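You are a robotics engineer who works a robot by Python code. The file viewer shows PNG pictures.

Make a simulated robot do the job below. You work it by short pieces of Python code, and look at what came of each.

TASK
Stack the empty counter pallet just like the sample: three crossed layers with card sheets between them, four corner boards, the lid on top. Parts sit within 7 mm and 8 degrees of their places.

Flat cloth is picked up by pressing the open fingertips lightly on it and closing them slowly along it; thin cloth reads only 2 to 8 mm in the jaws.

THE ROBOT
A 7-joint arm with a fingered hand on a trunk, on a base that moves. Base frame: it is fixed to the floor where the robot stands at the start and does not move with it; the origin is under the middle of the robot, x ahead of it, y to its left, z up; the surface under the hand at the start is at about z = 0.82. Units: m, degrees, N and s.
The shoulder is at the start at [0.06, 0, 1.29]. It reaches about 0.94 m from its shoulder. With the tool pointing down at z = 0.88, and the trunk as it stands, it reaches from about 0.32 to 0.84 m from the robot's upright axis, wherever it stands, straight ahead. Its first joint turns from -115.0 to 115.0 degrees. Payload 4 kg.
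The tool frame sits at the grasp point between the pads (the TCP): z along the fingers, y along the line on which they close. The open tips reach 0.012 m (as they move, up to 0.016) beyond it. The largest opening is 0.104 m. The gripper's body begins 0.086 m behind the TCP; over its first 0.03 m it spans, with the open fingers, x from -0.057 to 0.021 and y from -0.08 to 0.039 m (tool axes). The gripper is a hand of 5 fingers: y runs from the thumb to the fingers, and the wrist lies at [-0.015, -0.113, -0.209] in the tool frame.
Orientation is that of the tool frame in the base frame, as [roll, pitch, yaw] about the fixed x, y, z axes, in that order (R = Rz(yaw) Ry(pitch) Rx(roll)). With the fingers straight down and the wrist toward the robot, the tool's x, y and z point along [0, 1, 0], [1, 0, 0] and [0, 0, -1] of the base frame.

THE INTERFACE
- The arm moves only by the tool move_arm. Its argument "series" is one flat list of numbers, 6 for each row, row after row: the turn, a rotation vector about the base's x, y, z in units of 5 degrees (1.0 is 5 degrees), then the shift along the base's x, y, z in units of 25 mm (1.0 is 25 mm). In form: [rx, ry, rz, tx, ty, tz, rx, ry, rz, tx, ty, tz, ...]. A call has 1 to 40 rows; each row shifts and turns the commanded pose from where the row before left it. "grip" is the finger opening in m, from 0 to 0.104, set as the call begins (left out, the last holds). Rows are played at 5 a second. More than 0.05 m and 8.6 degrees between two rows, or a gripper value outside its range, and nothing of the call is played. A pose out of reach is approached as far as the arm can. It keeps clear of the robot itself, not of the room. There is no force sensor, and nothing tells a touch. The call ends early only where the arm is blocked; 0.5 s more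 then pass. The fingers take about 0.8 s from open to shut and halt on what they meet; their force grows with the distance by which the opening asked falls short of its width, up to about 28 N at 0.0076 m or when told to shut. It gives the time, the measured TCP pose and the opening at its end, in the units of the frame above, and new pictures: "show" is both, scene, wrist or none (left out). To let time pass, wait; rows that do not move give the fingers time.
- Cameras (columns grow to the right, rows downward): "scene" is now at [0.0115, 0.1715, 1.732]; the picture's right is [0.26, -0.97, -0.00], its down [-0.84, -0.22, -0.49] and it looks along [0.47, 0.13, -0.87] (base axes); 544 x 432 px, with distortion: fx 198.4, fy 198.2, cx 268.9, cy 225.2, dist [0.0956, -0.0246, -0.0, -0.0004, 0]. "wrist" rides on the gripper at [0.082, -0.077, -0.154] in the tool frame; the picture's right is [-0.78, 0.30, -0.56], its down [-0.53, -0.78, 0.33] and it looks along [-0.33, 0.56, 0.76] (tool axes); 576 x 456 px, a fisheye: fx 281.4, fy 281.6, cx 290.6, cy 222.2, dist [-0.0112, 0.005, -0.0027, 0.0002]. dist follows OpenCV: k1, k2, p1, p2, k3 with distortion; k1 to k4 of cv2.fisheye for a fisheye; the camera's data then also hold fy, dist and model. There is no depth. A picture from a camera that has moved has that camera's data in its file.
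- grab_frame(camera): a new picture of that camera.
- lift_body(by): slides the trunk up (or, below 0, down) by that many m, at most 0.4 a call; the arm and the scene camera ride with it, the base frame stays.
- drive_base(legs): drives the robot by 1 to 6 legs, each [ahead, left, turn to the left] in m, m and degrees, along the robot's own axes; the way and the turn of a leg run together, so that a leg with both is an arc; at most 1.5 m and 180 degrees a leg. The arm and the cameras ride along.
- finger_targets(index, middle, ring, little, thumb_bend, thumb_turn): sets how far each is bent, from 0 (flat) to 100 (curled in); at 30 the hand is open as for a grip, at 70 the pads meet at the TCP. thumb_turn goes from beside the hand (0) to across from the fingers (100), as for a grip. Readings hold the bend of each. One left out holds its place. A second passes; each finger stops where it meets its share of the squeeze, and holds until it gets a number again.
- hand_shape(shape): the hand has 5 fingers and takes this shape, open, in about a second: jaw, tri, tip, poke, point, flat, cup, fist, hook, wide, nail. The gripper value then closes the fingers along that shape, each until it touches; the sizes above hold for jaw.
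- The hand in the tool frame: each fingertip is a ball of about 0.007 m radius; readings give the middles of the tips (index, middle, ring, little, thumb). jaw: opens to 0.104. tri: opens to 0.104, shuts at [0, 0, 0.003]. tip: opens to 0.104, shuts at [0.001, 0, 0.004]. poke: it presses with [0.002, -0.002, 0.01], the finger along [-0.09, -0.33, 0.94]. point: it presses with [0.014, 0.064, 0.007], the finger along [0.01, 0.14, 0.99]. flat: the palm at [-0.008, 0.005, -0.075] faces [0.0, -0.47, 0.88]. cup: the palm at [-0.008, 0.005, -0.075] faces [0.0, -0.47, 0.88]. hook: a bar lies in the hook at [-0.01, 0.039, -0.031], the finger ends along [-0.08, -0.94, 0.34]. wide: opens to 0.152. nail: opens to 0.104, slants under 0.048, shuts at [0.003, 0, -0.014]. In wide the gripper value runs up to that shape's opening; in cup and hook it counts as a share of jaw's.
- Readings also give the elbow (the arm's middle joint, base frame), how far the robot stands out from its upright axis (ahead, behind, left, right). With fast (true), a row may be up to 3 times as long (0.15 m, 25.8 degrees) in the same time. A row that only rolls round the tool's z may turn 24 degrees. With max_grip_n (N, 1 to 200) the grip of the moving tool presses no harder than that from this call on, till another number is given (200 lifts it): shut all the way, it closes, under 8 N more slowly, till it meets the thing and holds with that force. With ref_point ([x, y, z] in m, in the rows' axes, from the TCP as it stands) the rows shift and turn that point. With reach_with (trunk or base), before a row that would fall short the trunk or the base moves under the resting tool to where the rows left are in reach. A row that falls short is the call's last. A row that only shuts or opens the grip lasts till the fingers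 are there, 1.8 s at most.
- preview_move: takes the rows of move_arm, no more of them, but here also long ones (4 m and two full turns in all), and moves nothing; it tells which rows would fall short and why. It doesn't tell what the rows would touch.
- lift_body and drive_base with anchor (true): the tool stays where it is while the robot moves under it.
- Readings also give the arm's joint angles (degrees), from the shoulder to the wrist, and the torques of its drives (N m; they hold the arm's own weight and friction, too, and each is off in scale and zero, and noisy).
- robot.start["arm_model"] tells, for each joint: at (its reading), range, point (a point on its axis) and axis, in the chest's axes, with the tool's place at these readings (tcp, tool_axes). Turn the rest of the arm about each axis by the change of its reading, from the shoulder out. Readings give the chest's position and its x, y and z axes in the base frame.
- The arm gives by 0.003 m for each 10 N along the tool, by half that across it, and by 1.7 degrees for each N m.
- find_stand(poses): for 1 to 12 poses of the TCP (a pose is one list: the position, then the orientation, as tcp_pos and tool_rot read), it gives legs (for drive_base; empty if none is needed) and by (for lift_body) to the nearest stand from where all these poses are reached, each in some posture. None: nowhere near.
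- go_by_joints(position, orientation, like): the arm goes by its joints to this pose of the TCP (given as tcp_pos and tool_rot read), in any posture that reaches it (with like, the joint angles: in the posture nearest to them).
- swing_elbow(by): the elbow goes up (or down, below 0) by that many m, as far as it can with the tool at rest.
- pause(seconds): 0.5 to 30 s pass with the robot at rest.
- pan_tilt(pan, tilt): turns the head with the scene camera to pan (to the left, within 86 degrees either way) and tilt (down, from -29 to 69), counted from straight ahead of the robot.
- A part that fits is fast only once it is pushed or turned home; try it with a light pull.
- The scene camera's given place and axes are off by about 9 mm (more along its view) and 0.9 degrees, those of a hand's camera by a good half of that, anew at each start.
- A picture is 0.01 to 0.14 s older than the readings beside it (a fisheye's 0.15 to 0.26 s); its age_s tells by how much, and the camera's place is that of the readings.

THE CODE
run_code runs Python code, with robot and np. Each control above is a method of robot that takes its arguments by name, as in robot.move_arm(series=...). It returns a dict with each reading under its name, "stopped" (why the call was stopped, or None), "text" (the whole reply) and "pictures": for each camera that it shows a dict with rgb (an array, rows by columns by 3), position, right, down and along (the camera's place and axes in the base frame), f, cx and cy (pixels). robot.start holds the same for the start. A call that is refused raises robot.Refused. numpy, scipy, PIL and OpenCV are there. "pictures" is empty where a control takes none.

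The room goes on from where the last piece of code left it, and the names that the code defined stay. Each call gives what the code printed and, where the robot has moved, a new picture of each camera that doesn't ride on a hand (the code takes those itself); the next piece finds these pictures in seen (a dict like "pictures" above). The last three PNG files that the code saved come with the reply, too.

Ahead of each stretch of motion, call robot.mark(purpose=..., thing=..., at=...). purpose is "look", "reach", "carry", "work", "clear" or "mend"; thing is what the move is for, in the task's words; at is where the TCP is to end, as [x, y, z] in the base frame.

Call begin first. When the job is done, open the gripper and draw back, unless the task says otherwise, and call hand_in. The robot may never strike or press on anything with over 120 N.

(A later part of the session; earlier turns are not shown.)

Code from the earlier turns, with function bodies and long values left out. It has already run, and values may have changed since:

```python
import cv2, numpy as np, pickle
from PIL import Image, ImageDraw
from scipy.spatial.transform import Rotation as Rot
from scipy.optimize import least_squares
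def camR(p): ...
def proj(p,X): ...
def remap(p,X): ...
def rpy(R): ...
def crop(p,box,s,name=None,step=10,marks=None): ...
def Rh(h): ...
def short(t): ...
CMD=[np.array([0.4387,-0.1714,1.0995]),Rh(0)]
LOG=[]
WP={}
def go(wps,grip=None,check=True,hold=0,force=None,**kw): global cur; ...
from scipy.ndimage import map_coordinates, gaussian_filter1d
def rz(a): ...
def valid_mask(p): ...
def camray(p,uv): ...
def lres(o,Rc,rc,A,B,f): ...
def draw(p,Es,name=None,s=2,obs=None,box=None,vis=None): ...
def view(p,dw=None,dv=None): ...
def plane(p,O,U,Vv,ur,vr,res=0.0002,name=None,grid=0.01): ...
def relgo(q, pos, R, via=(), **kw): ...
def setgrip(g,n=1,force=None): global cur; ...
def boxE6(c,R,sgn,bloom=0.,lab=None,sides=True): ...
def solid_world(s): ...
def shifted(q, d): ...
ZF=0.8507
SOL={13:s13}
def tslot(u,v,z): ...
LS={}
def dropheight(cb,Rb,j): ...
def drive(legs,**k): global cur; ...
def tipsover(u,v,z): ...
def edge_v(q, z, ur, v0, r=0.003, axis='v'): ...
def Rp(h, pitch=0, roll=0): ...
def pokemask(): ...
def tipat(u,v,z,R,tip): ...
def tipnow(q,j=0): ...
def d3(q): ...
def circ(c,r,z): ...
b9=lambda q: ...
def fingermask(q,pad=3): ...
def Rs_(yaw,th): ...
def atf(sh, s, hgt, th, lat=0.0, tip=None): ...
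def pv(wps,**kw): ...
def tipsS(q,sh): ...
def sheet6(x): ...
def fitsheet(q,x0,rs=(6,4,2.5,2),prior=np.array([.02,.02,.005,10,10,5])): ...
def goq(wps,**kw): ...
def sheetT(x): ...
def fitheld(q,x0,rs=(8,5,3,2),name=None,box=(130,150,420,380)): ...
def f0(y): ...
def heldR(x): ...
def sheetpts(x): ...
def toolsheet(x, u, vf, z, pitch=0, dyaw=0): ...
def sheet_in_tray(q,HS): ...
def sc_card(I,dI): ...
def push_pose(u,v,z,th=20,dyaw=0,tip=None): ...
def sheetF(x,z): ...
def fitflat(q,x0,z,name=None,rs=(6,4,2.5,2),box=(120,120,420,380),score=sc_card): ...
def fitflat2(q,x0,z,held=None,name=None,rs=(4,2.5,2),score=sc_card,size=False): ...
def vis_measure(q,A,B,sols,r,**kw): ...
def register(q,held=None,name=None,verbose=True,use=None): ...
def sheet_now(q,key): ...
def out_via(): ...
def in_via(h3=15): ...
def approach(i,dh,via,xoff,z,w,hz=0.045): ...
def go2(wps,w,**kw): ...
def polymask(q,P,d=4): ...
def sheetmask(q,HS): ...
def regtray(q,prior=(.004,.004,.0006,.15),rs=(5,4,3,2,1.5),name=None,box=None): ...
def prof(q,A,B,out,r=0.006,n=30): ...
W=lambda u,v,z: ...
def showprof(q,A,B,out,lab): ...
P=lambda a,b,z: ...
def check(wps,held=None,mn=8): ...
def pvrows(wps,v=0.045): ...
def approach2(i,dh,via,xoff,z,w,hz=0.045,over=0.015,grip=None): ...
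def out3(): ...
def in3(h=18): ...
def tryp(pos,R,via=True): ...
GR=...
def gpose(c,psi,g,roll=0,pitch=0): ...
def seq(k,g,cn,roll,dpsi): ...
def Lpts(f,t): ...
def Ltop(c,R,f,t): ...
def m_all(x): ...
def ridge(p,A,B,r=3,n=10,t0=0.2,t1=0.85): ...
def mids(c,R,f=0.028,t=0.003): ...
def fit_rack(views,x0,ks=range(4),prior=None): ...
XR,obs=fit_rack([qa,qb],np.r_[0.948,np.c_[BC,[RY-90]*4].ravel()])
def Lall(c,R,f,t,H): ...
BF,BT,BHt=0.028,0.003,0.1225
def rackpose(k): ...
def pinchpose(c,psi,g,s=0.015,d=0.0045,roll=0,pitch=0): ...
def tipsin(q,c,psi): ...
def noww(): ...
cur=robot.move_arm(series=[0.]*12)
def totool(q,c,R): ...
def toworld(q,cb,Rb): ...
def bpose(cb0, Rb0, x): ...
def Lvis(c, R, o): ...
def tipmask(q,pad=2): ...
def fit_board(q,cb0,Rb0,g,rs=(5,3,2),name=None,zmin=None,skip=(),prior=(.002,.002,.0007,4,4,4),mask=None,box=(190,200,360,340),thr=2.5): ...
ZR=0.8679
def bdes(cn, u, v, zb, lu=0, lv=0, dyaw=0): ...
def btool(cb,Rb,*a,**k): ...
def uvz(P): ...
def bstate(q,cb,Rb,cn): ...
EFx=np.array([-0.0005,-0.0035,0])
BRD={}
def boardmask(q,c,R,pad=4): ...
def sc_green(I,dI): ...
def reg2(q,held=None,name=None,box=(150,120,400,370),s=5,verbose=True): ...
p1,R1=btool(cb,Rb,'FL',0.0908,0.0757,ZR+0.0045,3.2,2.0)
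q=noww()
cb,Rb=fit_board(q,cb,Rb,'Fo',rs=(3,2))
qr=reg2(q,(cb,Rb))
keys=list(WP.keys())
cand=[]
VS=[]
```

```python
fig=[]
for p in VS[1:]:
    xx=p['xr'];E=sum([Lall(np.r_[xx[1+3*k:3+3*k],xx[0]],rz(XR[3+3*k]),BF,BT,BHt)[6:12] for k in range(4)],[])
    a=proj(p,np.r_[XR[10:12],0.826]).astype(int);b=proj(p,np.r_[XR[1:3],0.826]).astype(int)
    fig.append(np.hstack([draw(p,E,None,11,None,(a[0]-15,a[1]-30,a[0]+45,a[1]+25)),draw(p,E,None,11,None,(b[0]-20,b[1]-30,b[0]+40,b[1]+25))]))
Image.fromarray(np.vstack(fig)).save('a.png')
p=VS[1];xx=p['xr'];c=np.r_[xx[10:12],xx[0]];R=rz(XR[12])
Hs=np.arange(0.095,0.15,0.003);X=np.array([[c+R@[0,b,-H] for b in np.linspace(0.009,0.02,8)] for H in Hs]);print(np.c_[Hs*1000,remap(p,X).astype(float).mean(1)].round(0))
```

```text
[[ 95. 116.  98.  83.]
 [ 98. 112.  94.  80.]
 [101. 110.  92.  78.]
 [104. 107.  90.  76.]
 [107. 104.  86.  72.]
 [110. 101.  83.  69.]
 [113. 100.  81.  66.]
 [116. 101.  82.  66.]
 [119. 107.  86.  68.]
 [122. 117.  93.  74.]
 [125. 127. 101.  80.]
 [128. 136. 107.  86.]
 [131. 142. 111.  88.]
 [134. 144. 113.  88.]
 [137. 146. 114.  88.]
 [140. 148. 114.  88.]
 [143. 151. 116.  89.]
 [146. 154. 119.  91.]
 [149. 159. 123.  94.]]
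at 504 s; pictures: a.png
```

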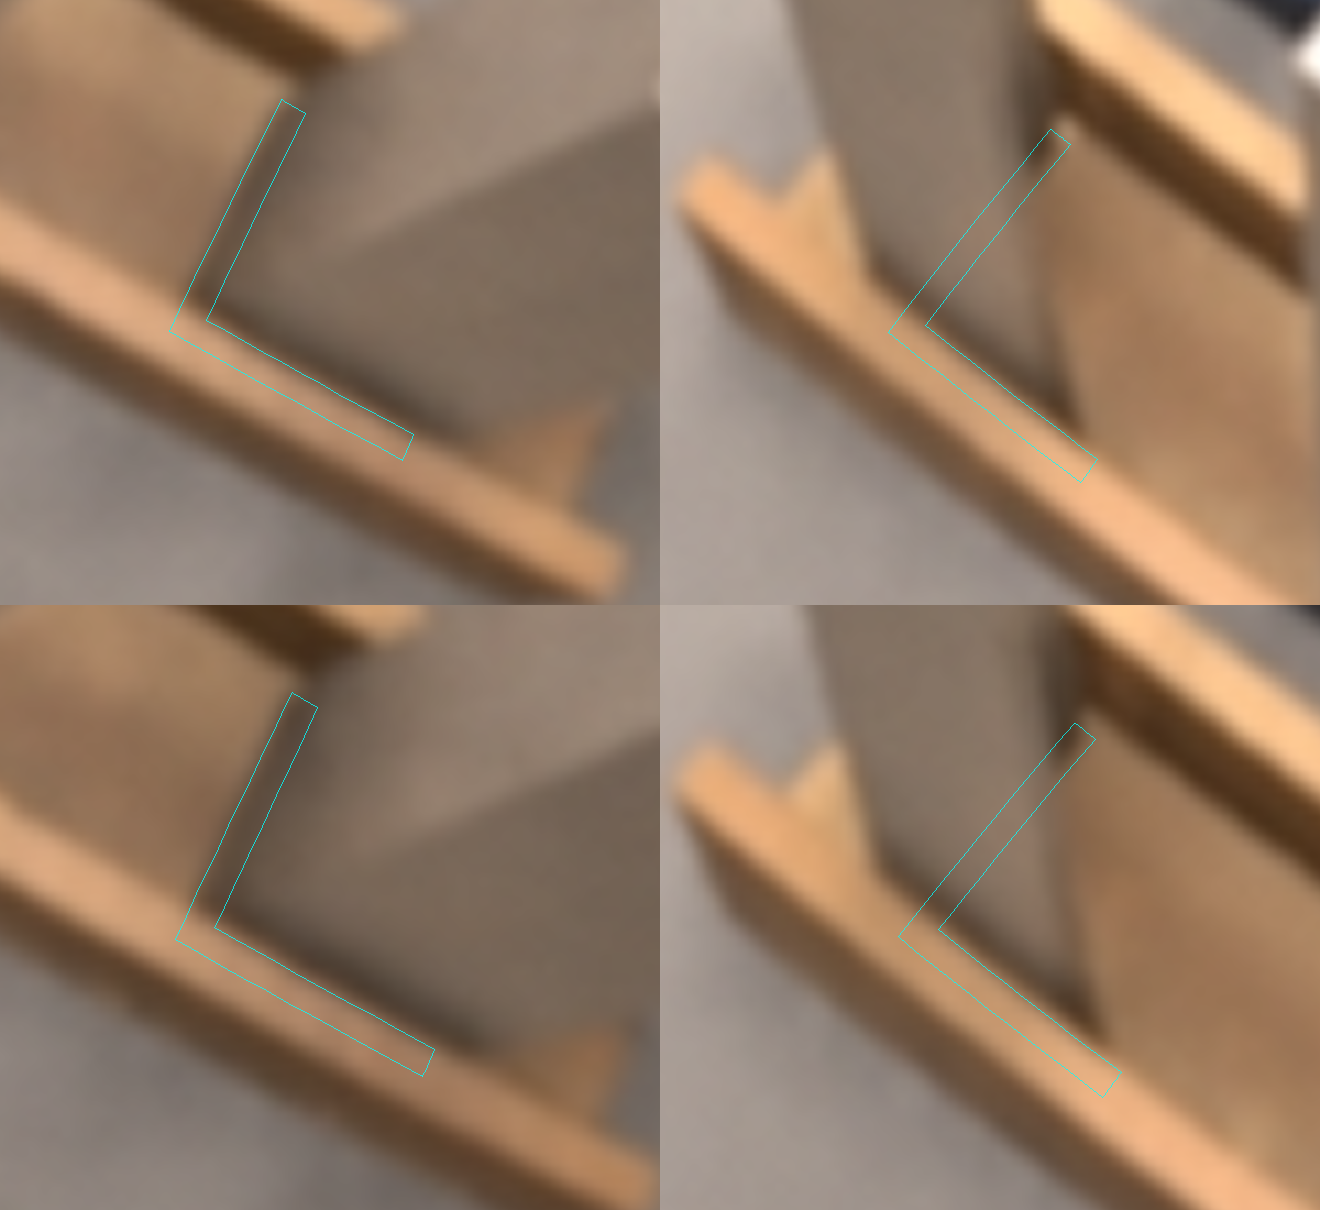

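```python
eu3=W(1,0,0)-W(0,0,0);ev3=W(0,1,0)-W(0,0,0);ez=np.array([0,0,1.])
p181=view(WP['w181']);p181['open']=False;p181.pop('mask',None)
p181r=shifted(p181,np.array([0.00066,0.00086,0.00207,-0.04]))
A=plane(p181r,W(0,-0.073,0),-eu3,ez,(-0.10,0.10),(0.84,0.985),res=0.00016,name='a.png')
B=plane(p181r,W(0.087,0,0),-ev3,ez,(-0.085,0.085),(0.84,0.985),res=0.00016,name='b.png')
print(uvz(p181r['position']),uvz(qr['position']))
```

```text
[ 0.1736 -0.1616  1.1592] [ 0.1756 -0.1652  1.1416]
at 504 s; pictures: a.png, b.png
```

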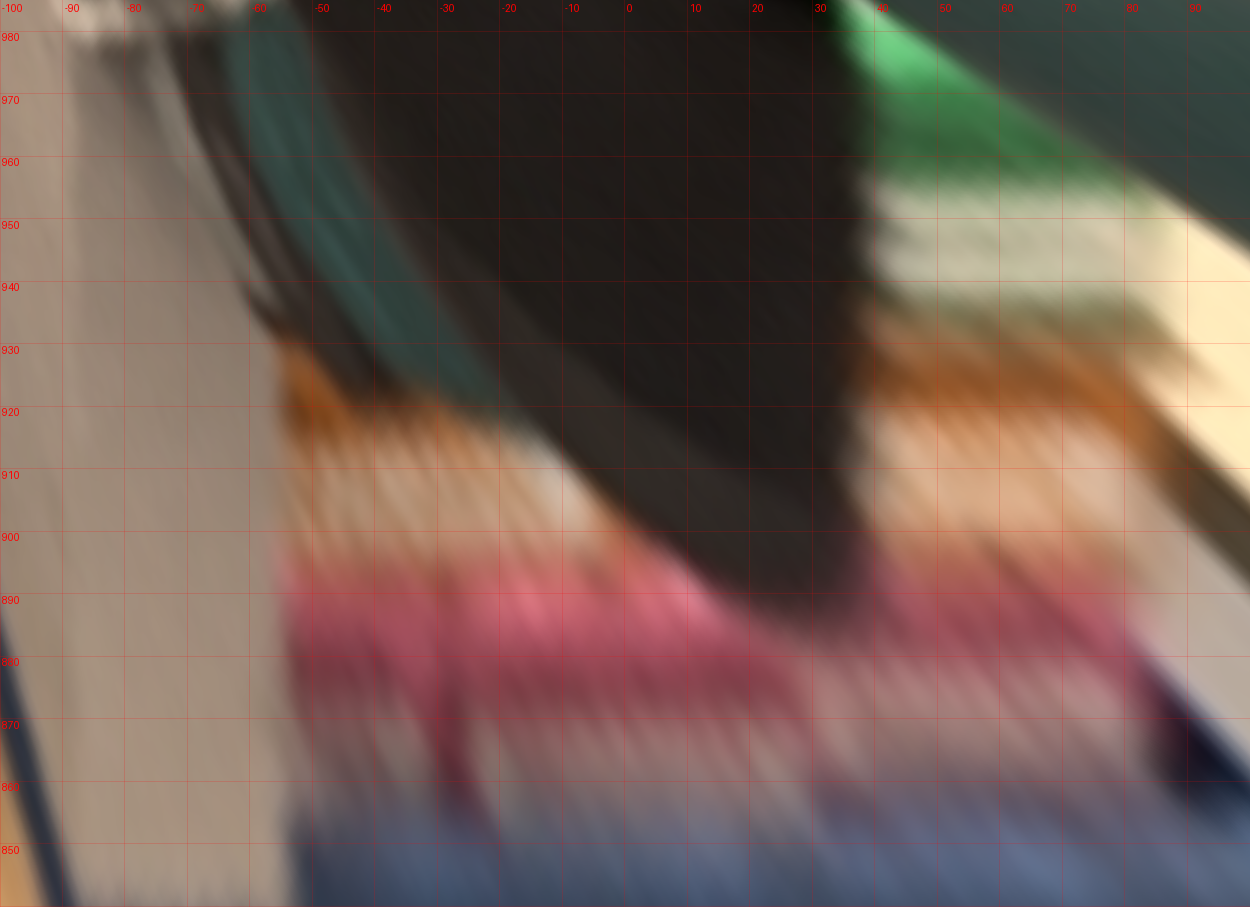

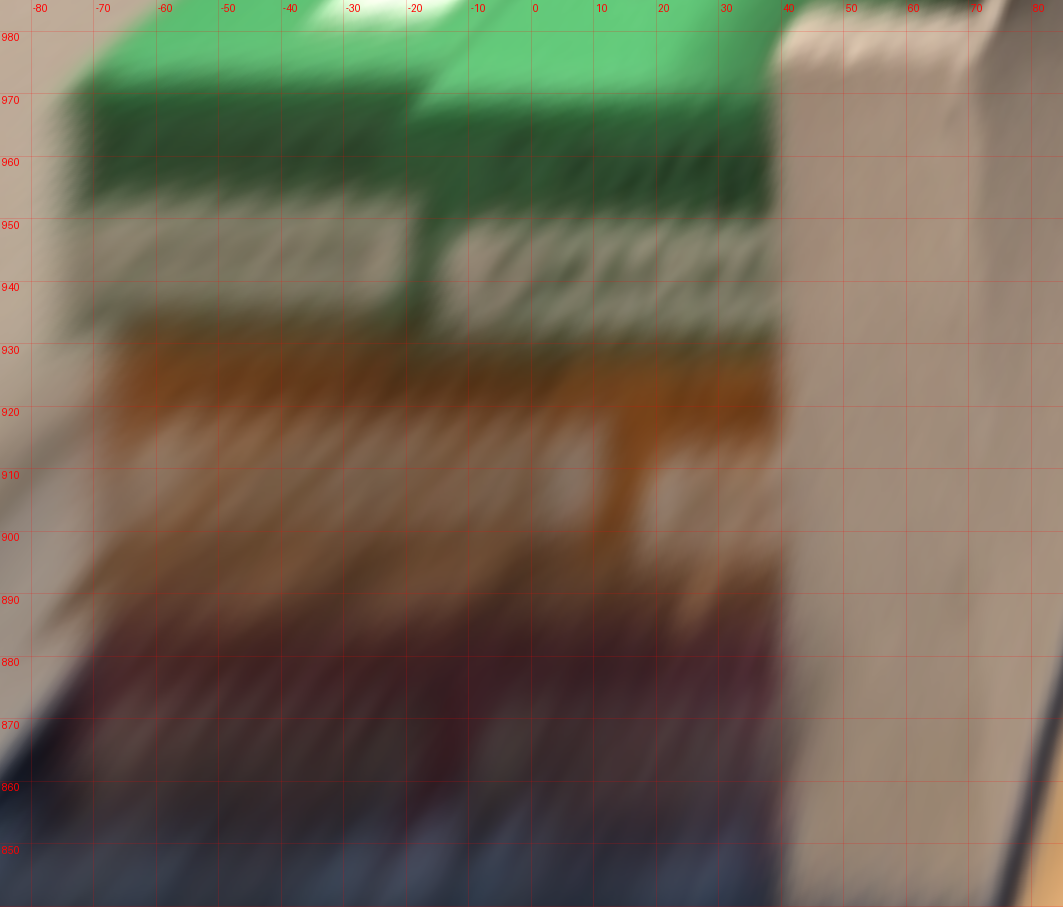

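```python
E=[]
for i in (13,10,3,0,5,8,11,2,4,14,12):
    c,R,D=solid_world(SOL[i])
    for e in boxE6(c,R,LS[i],0.0002):
        if e[4] in 'lt' and e[3]@(p181r['position']-e[0])>0 and ((e[4]=='t') or abs(e[2][2])<0.5):
            m_=uvz((e[0]+e[1])/2)
            if m_[0]>0.08 or m_[1]<-0.066: E.append(e)
draw(p181r,E,'a.png',8,None,(200,170,370,350));
```

```text
at 504 s; pictures: a.png
```

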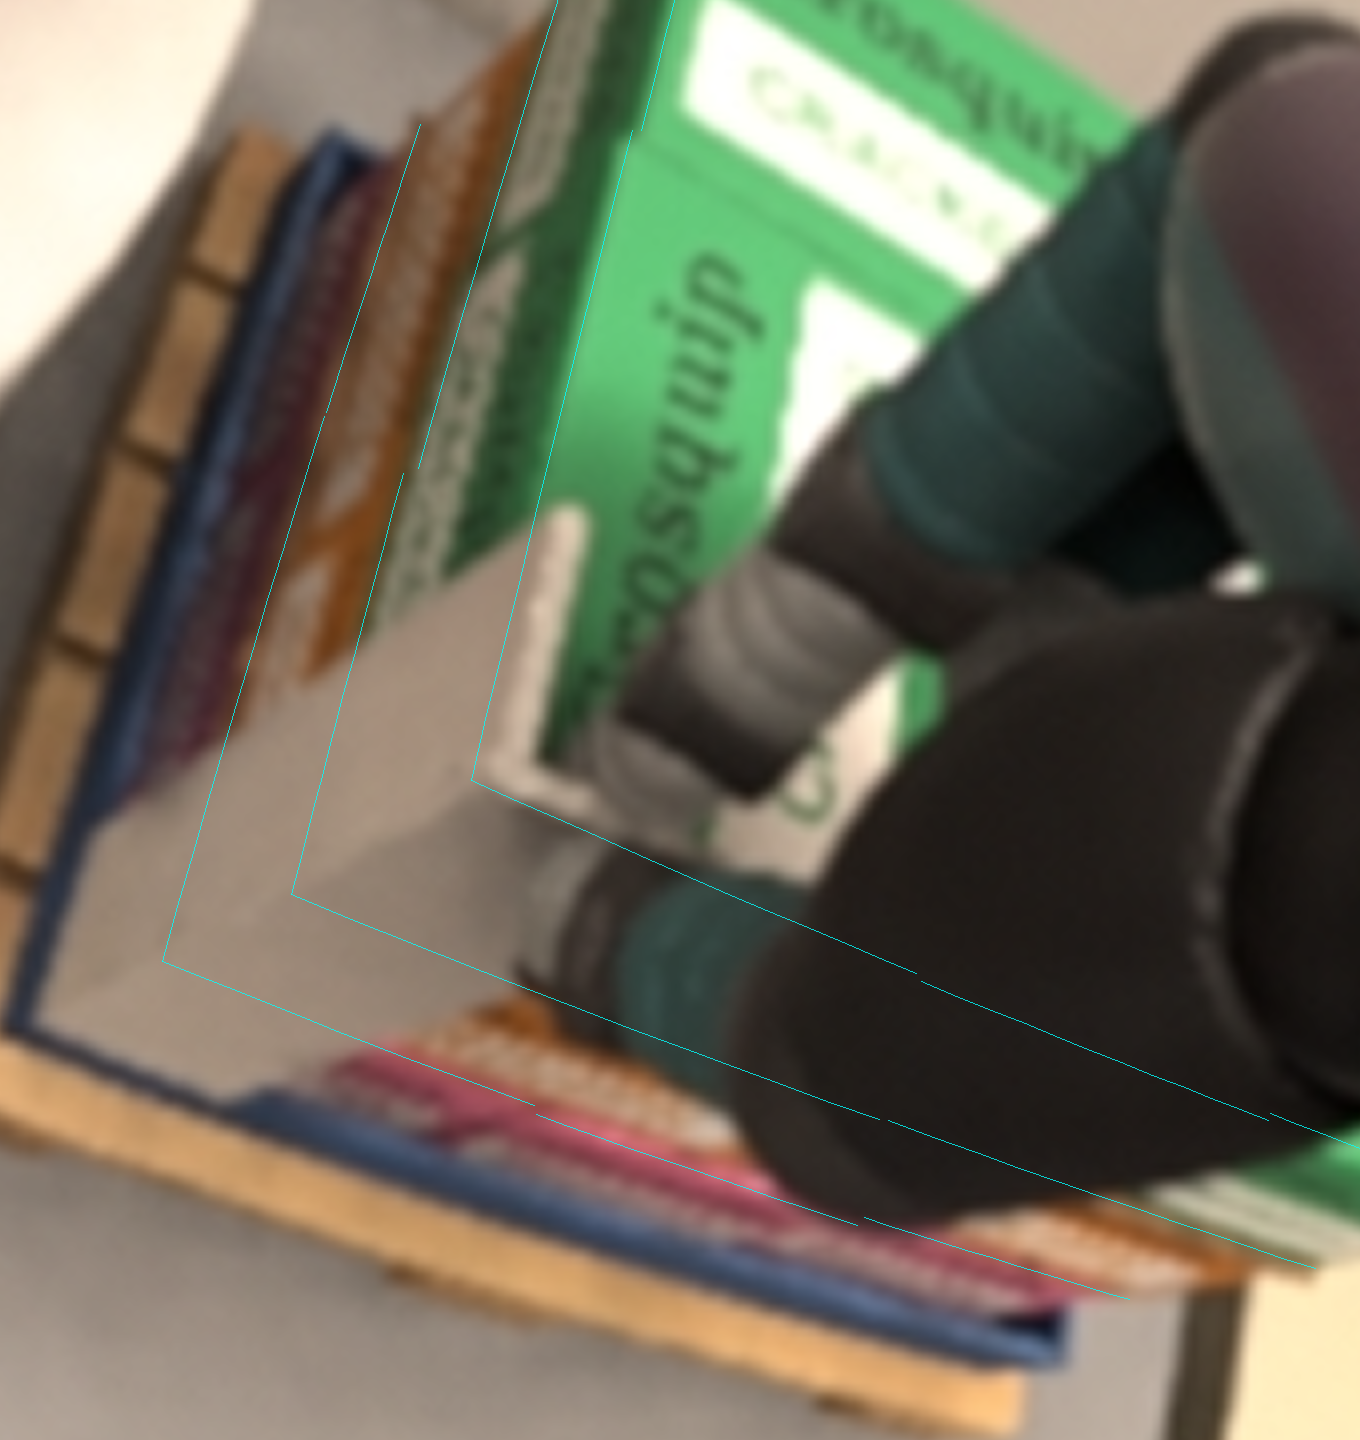

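```python
go([(CMD[0]-[0,0,0.0075],CMD[1])],v=0.003,v0=0.003,v1=0.002,hold=3)
q=noww();cb0_=cb.copy();cb,Rb=fit_board(q,cb,Rb,'Fo',rs=(3,2),prior=(.002,.002,.002,4,4,4));qr=reg2(q,(cb,Rb),'b.png',box=(180,200,340,340),s=8);bstate(qr,cb,Rb,'FL');print(q['tips'][[0,4]])
crop(q,(185,255,275,325),14,'a.png');
```

```text
t 505.0 tcp [0.672  0.0074 0.9868] err mm [ 0.1 -4.4  1.1] rot err [-0.1  -0.3  -0.22] w 0.0 stopped None
fit [ 0.27 -0.79 -0.38  1.21 -0.63 -0.18] pinch at [15.   1.3 -5.2] t1:10/0.1 v0:21/0.1 b0:8/-0.0 v1:16/-0.1 v5:27/-0.1 b5:8/0.1
reg [ 0.17  0.56  1.89 -0.01] otL:29/0.1 otF:36/0.1 obL:37/-0.1 obF:43/-0.1 itL:25/-0.3 itF:17/0.0 b8:3/-0.6 b12:3/0.7 b12:9/0.8 b12:12/0.0 g8:15/1.1 g12:16/-0.8 g12:10/0.8
foot [ 91.1  76.3 865.4] ends [ 63.1  76.3 866.6] [ 91.2  48.4 866.1] top [ 96.4  79.5 987.7] dyaw 0.2 tips z [983.9 982.6]
[[ 0.0015  0.0043  0.0039]
 [ 0.0003 -0.009   0.0035]]
at 505 s; pictures: scene, b.png, a.png
```

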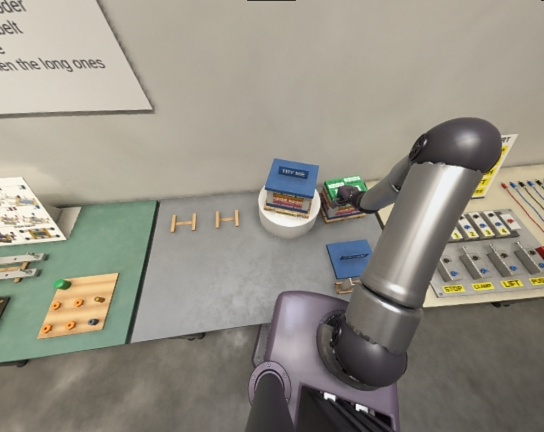

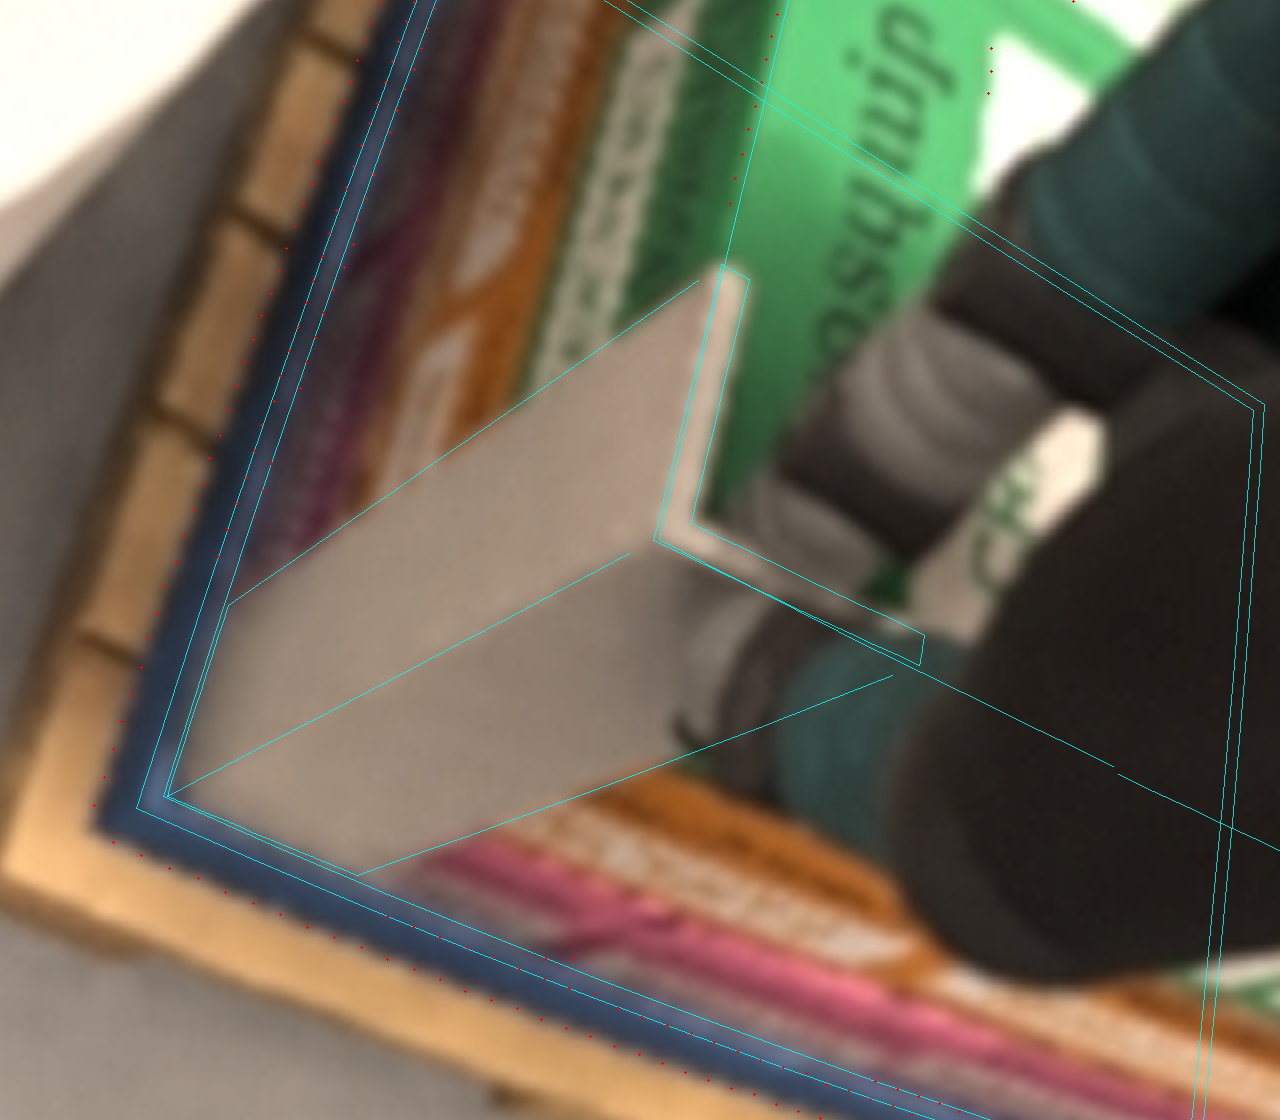

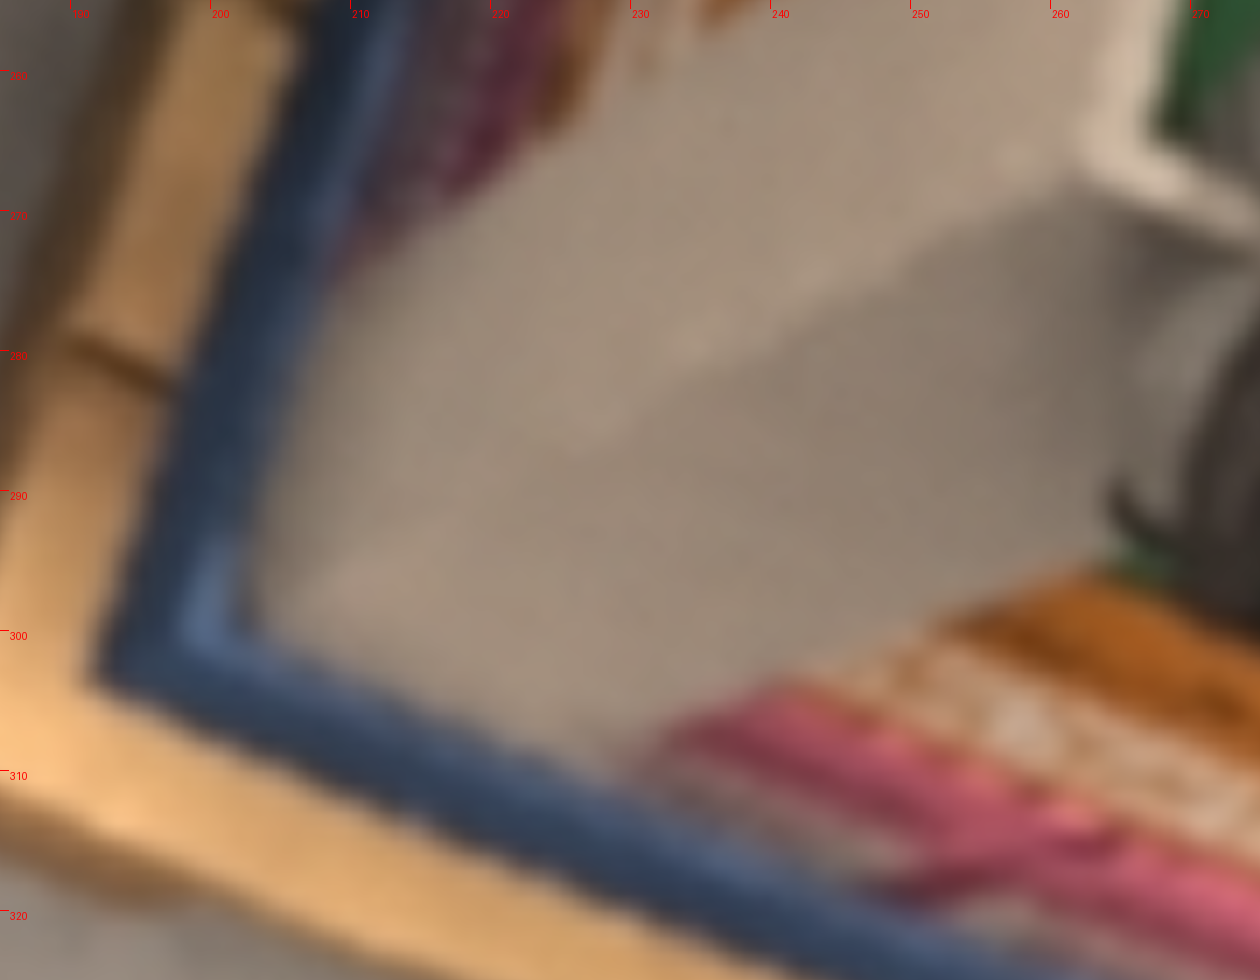

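```python
cb,Rb=fit_board(q,cb,Rb,'Fo',rs=(3,2),skip=('b0','b5'),zmin=-0.115,prior=(.002,.002,.002,4,4,4),name='a.png');bstate(qr,cb,Rb,'FL');print(np.round(cb*1000,1),np.round(cb0_*1000,1),cur['joint torques'],LOG[-2][2]['joint torques'])
```

```text
fit [ 0.06  0.05 -0.22 -0.27  0.04  0.12] pinch at [15.1  1.3 -5.4] t1:10/0.0 v0:20/0.1 v1:17/0.0 v5:26/-0.0
foot [ 91.2  76.9 865.6] ends [ 63.3  76.8 866.8] [ 91.4  48.9 866.2] top [ 96.5  79.5 988. ] dyaw 0.3 tips z [983.9 982.6]
[15.7 -4.6 -2.2] [15.4 -3.8 -1.6] [-0.69, -23.16, 0.48, -2.77, 0.31, -1.15, -0.04] [-0.75, -24.39, 0.15, -2.68, 0.26, -1.2, -0.01]
at 505 s; pictures: a.png
```

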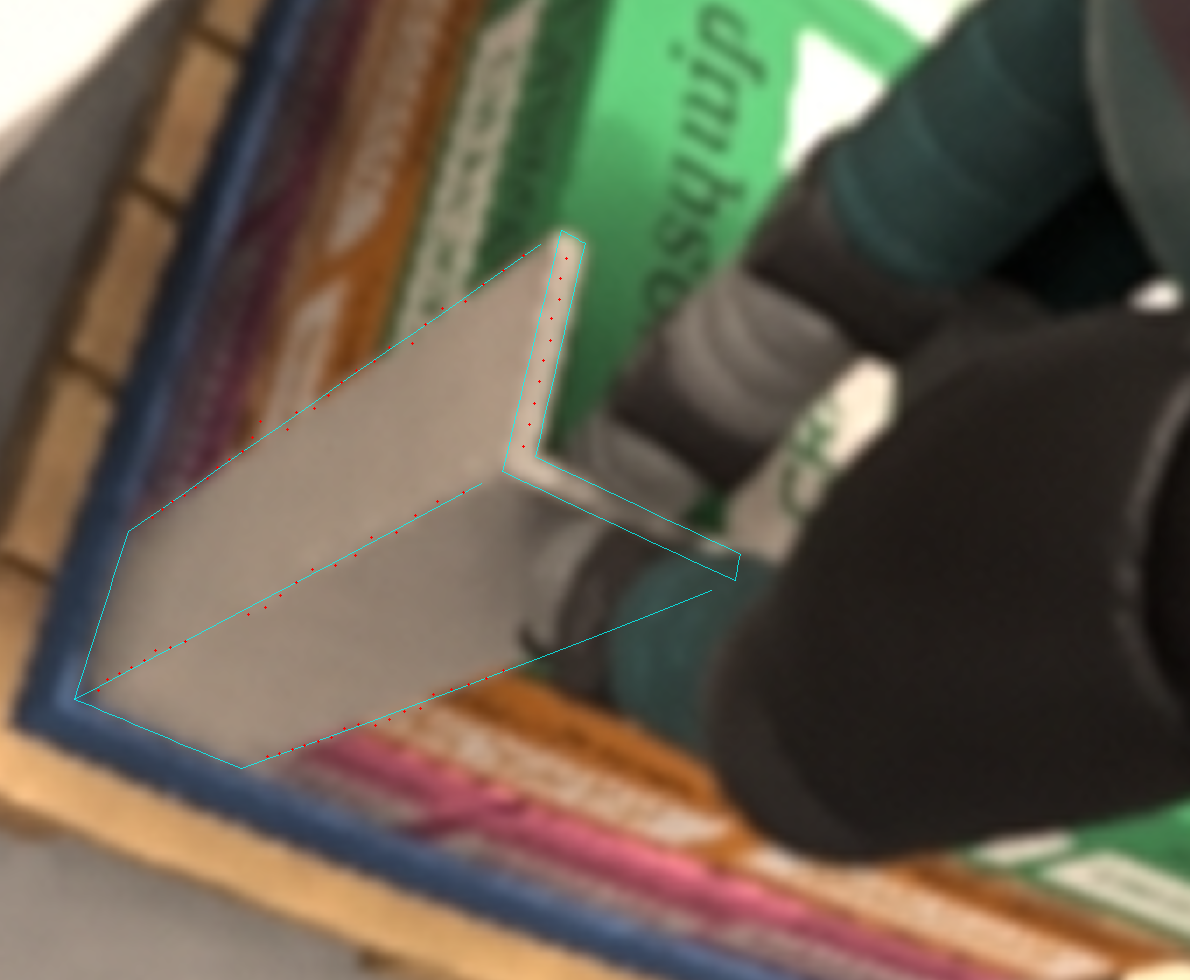

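```python
go([(CMD[0]-[0,0,0.003],CMD[1])],v=0.002,v0=0.002,v1=0.002,hold=3)
q=noww();cb,Rb=fit_board(q,cb,Rb,'Fo',rs=(3,2),skip=('b0','b5'),zmin=-0.113,prior=(.002,.002,.002,4,4,4),name='a.png');qr=reg2(q,(cb,Rb));bstate(qr,cb,Rb,'FL');print(q['tips'][[0,4]],cur['joint torques'])
```

```text
t 506.1 tcp [0.673  0.0083 0.9862] err mm [ 1.1 -3.5  3.5] rot err [ 0.06 -0.45 -0.21] w 0.0 stopped None
fit [-0.02 -0.16  0.44 -0.26 -0.07 -0.  ] pinch at [15.1  1.4 -5. ] t1:7/-0.1 v0:22/0.0 v1:15/-0.1 v5:24/-0.0
reg [0.5  0.21 1.76 0.02] otL:28/0.0 otF:35/0.0 obL:37/-0.0 obF:43/-0.1 itL:26/-0.3 itF:16/0.0 b8:3/-1.0 b12:3/0.7 b12:9/0.7 b12:12/0.0 g8:15/1.5 g12:16/-0.7 g12:10/0.9
foot [ 91.5  77.1 864.6] ends [ 63.6  77.  865.9] [ 91.7  49.1 865.2] top [ 97.   79.7 987. ] dyaw 0.2 tips z [983.4 982.1]
[[ 0.0015  0.0043  0.0039]
 [ 0.0003 -0.009   0.0035]] [-0.24, -20.56, 0.18, -2.02, 0.01, -0.32, -0.04]
at 506 s; pictures: scene, a.png
```

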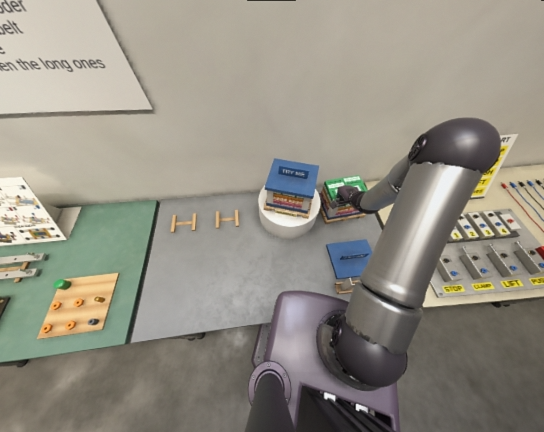

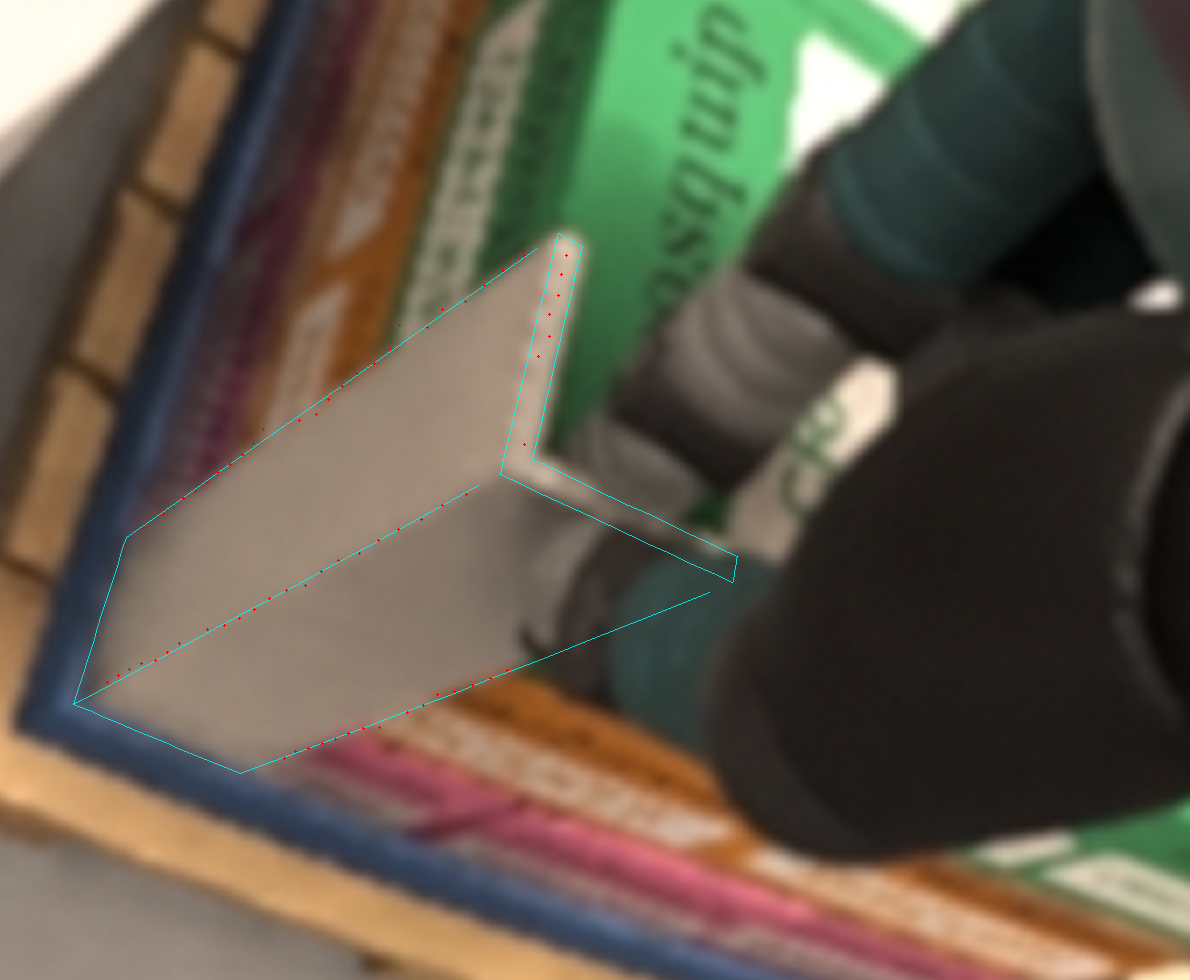

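```python
robot.mark(purpose='clear',thing='corner board',at=[float(a) for a in CMD[0]+[0,0,0.05]])
go([(CMD[0]+[0,0,0.004],CMD[1])],v=0.004,v0=0.004,v1=0.004,hold=1)
setgrip(0.008,n=3)
q=noww();qr=reg2(q,(cb,Rb));draw(qr,Ltop(*toworld(qr,cb,Rb),BF,BT)+Ltop(*bdes('FL',0.092,0.077,ZF),BF,BT),'a.png',7,None,(190,200,360,340));
```

```text
t 506.9 tcp [0.6703 0.0078 0.9861] err mm [-1.6 -4.  -0.6] rot err [-0.05 -0.17 -0.13] w 0.0 stopped None
t 508.8 tcp [0.6703 0.0077 0.9865] err mm [-1.6 -4.1 -0.2] rot err [-0.05 -0.17 -0.13] w 0.0081 stopped None
[66.0, 93.0, 95.0, 96.0, 66.0, 100.0] [[0.0011, 0.0108, 0.0036], [-0.0089, -0.0037, -0.048], [-0.0251, -0.0067, -0.0558], [-0.0372, -0.0087, -0.0617], [-0.0004, -0.0112, 0.0031]]
reg [-0.24  0.34  1.88 -0.05] otL:29/0.0 otF:35/-0.0 obL:36/-0.0 obF:43/-0.1 itL:25/-0.3 itF:12/0.1 b12:3/0.7 b12:8/0.8 b12:11/-0.1 g8:15/1.4 g12:15/-0.9 g12:10/0.9
at 509 s; pictures: scene, a.png
```

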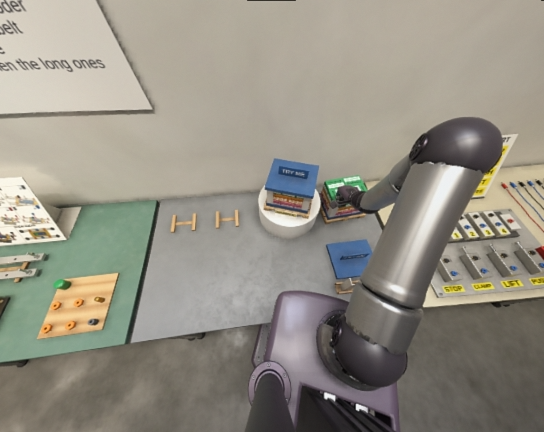

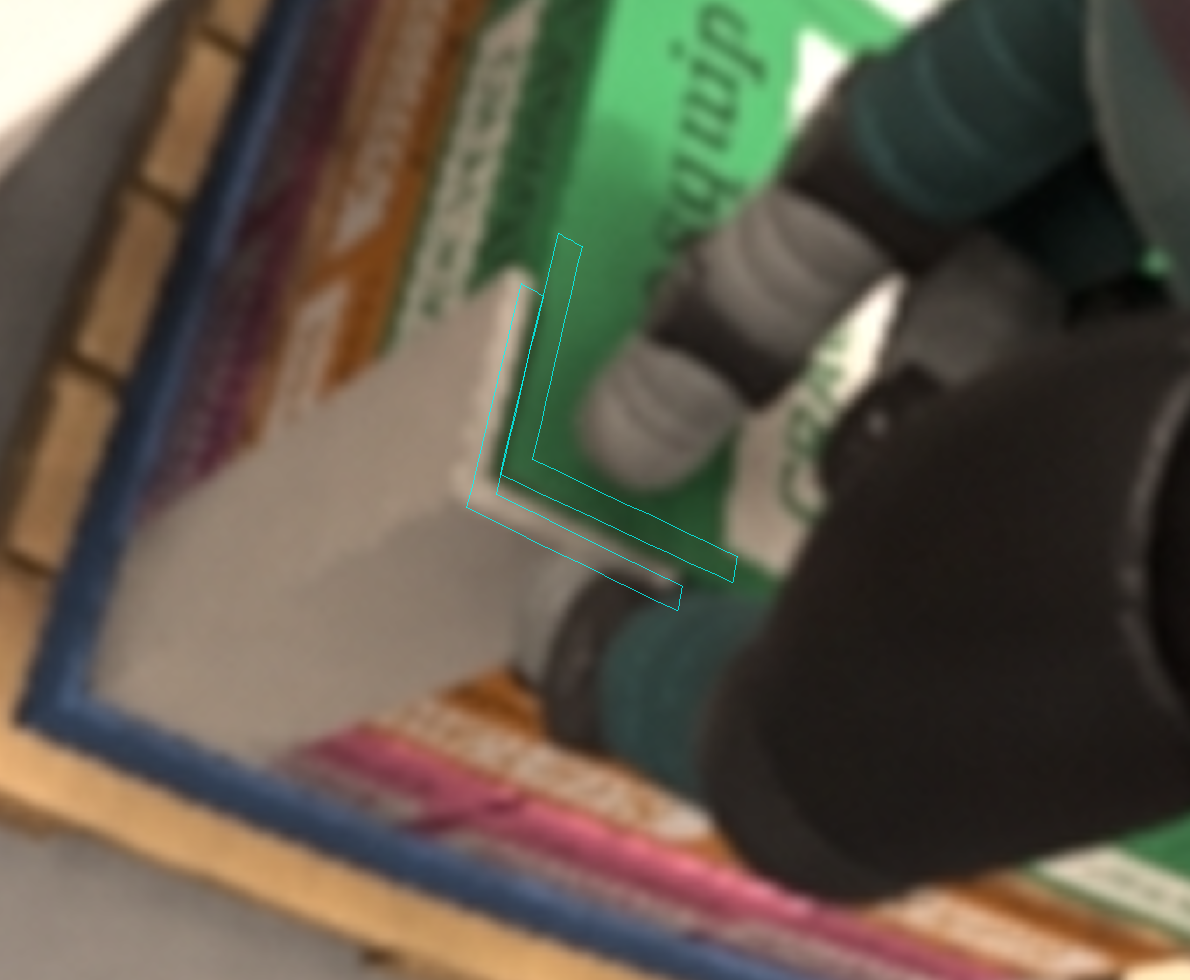

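```python
q1=qr
go([(CMD[0]+[-0.012,-0.025,0.045],CMD[1])],v=0.02,v0=0.008,v1=0.012,hold=2)
q2=noww();BRD['FL']=bdes('FL',0.092,0.077,ZF,1.2,-0.5);q2=reg2(q2);q1=reg2(noww() if False else view(WP[list(WP)[-2]])|{'open':False})
def fit_placed(views,cn,x0=None,name=None,rs=(4,2.5,2),box=None):
    # foot u, v, z, lean u, lean v, yaw
    x0=np.array([0.0918,0.0768,ZF,0,0,0]) if x0 is None else np.array(x0,float);x=x0.copy();sols=[solid_world(s_) for s_ in SOL.values()]
    for r in rs:
        c,R=bdes(cn,*x);obs=[]
        for p in views:
            p=dict(p);p['mask']=tipmask(p)
            for k,(A,B) in enumerate(mids(np.zeros(3),np.eye(3))):
                o=ridge(p,c+R@A,c+R@B,r=min(r,3),t0=0.15,t1=0.9)
                if len(o)>2: obs.append((p,'t%d'%k,camray(p,o[:,:2]),o[:,:2],A,B))
            for A,B,n in Lvis(c,R,p['position']):
                if n[0]=='b': continue
                B=np.r_[B[:2],max(B[2],-0.10)]
                uv=vis_measure(p,c+R@A,c+R@B,sols,r,step=2.5,trim=2,thr=3,nowhite=False)
                if len(uv)>3: obs.append((p,n,camray(p,uv),uv,A,B))
        def res(y):
            c,R=bdes(cn,*y);return [lres(p['position'],camR(p),rc,c+R@A,c+R@B,p['f']) for p,n,rc,uv,A,B in obs]
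        def f(y):
            c2=max(0.4,r/3)**2
            return np.concatenate([np.sign(e)*np.sqrt(c2*np.log1p(e*e/c2))/0.25/np.sqrt(max(1,len(e)/3)) for e in res(y)]+[(y-x0)/[.0008,.0008,.01,3,3,2]])
        s=least_squares(f,x,x_scale=[.001]*3+[1]*3);x=s.x
    c,R=bdes(cn,*x);sd=np.sqrt(np.diag(np.linalg.inv(s.jac.T@s.jac)))
    print(cn,'foot,lean,yaw',np.round(x*[1e3,1e3,1e3,1,1,1],1),'sd z %.1f'%(sd[2]*1e3),'top',np.round(uvz(c)*1000,1),' '.join('%s:%d/%.1f'%(o[1],len(e),np.median(e)) for o,e in zip(obs,res(x))))
    if name:
        ims=[]
        for p in views:
            m=proj(p,c-R[:,2]*0.04).astype(int);ims.append(draw(p,Ltop(c,R,BF,BT)+[(c+R@A,c+R@B) for A,B,n in Lvis(c,R,p['position'])],None,6,obs,(m[0]-55,m[1]-60,m[0]+55,m[1]+50)))
        Image.fromarray(np.hstack(ims)).save(name)
    return c,R
BRD['FL']=fit_placed([q1,q2],'FL',[0.0918,0.0768,ZF,1.2,-0.5,0],'a.png')
```

```text
t 510.2 tcp [ 0.6579 -0.0168  1.0305] err mm [-2.  -3.6 -1.2] rot err [-0.16 -0.43 -0.22] w 0.0081 stopped None
reg [ 0.21  0.9   1.94 -0.01] otL:22/0.0 otF:33/0.0 obL:23/-0.1 obF:34/-0.1 itL:22/-0.4 itF:7/-0.1 b8:4/-0.0 b8:12/0.3 b8:5/-0.9 b8:19/-0.9 b12:17/0.7 b12:18/-0.1 g8:14/1.4 g12:19/-0.8 g12:8/1.0
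reg [-0.24  0.36  1.87 -0.06] otL:28/0.0 otF:35/-0.0 obL:29/-0.0 obF:36/-0.1 itL:25/-0.3 itF:13/0.1 b12:3/0.6 b12:8/0.8 b12:11/-0.1 g8:14/1.4 g12:15/-0.9 g12:10/0.9
FL foot,lean,yaw [ 91.3  77.3 852.4   1.6  -0.1  -0.3] sd z 0.7 top [ 94.7 -77.1 974.9] t0:3/-0.0 t1:7/-0.1 v0:13/0.0 v1:14/0.0 v5:20/0.1 t0:10/-0.0 t1:10/0.0 v0:14/0.2 v1:15/-0.3 v5:15/-0.2
at 510 s; pictures: scene, a.png
```

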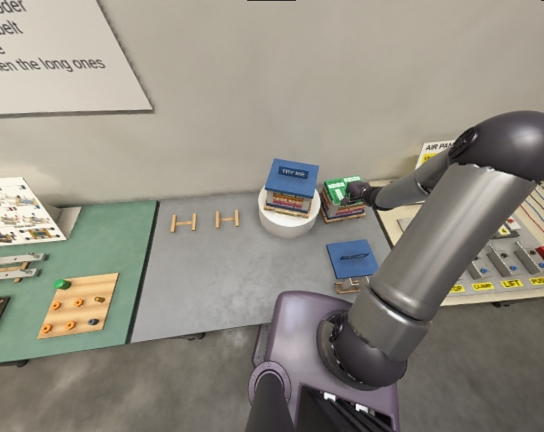

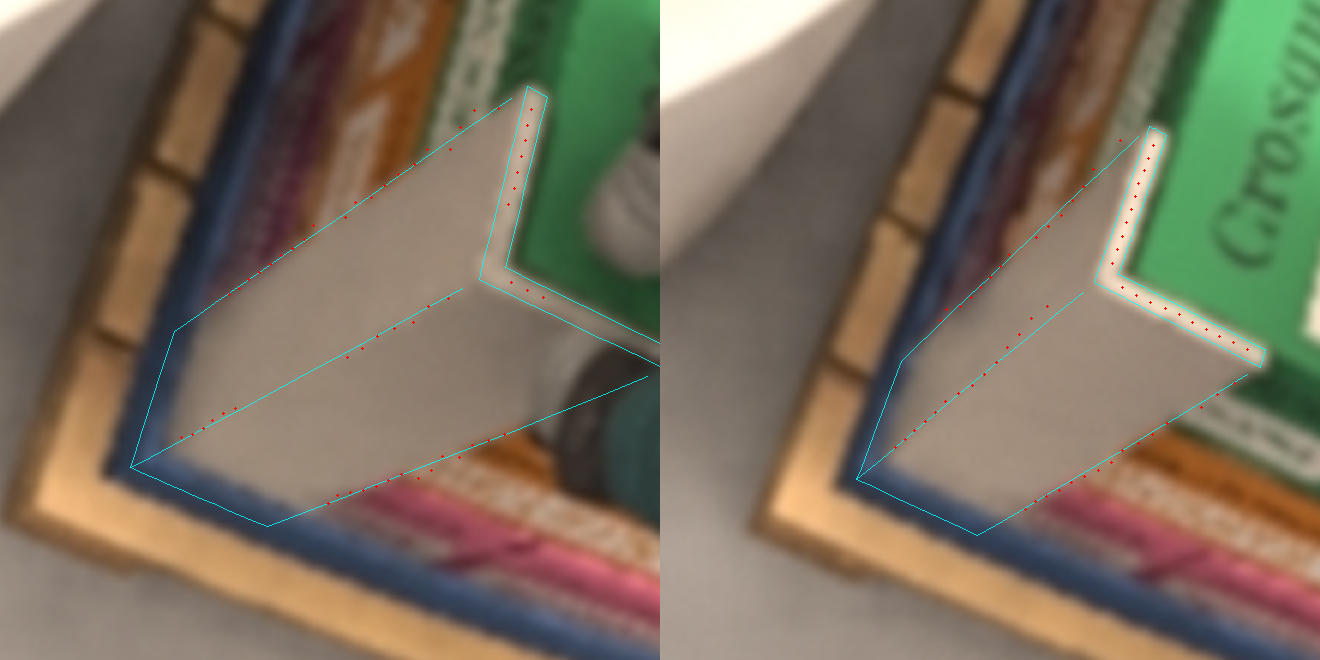

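```python
PC=np.array([0.0009,-0.0018,0.0035])
def pinchpose(c,psi,g,s=0.015,d=0.0045,roll=0,pitch=0,dh=-6):
    loc=np.array([s,BT/2,-d]) if g[0]=='F' else np.array([BT/2,s,-d])
    R=rz(psi+GR[g][1])@Rp(0,pitch,roll)@Rot.from_euler('z',-dh,degrees=True).as_matrix();return c+rz(psi)@loc-R@PC,R
c,psi=rackpose(2);pos,R=pinchpose(c,psi,'Lo',d=0.005);print(pos,np.round(rpy(R),1))
cbn,Rbn=R.T@(c-pos),R.T@rz(psi)
p1,R1=btool(cbn,Rbn,'FR',0.099,0.085,ZR+0.012,1,1)
w=[(np.array([0.50,-0.14,1.04]),Rh(-30),0.05),(pos+[0,0,0.06],R,0.03),(pos+[0,0,0.022]-EFx,R)]
print(short(pv(w+[(pos,R),(pos+[0,0,0.09],R),(p1+[0,0,0.03],R1),(p1,R1)])))
check(w,mn=3)
robot.mark(purpose='reach',thing='corner board',at=[float(a) for a in pos])
go(w,grip=0.024,hold=2)
qb=noww();draw(qb,Lall(c,rz(psi),BF,BT,BHt),'a.png',2);print(tipsin(qb,c,psi))
```

```text
[ 0.3879 -0.1988  0.9465] [180.    0.   14.9]
every row is in reach | 
path {'boards': 12, 'sign': 118, 'sample': 82, 'ssign': 136, 'pedestal': 94, 'wall': 186}
t 514.2 tcp [ 0.3888 -0.2011  0.9678] err mm [ 0.4 -5.8 -0.7] rot err [-0.58 -0.15  0.04] w 0.0224 stopped None
[[ 25.2  11.9  15.5]
 [-13.4  15.6  16.2]]
at 514 s; pictures: scene, a.png
```

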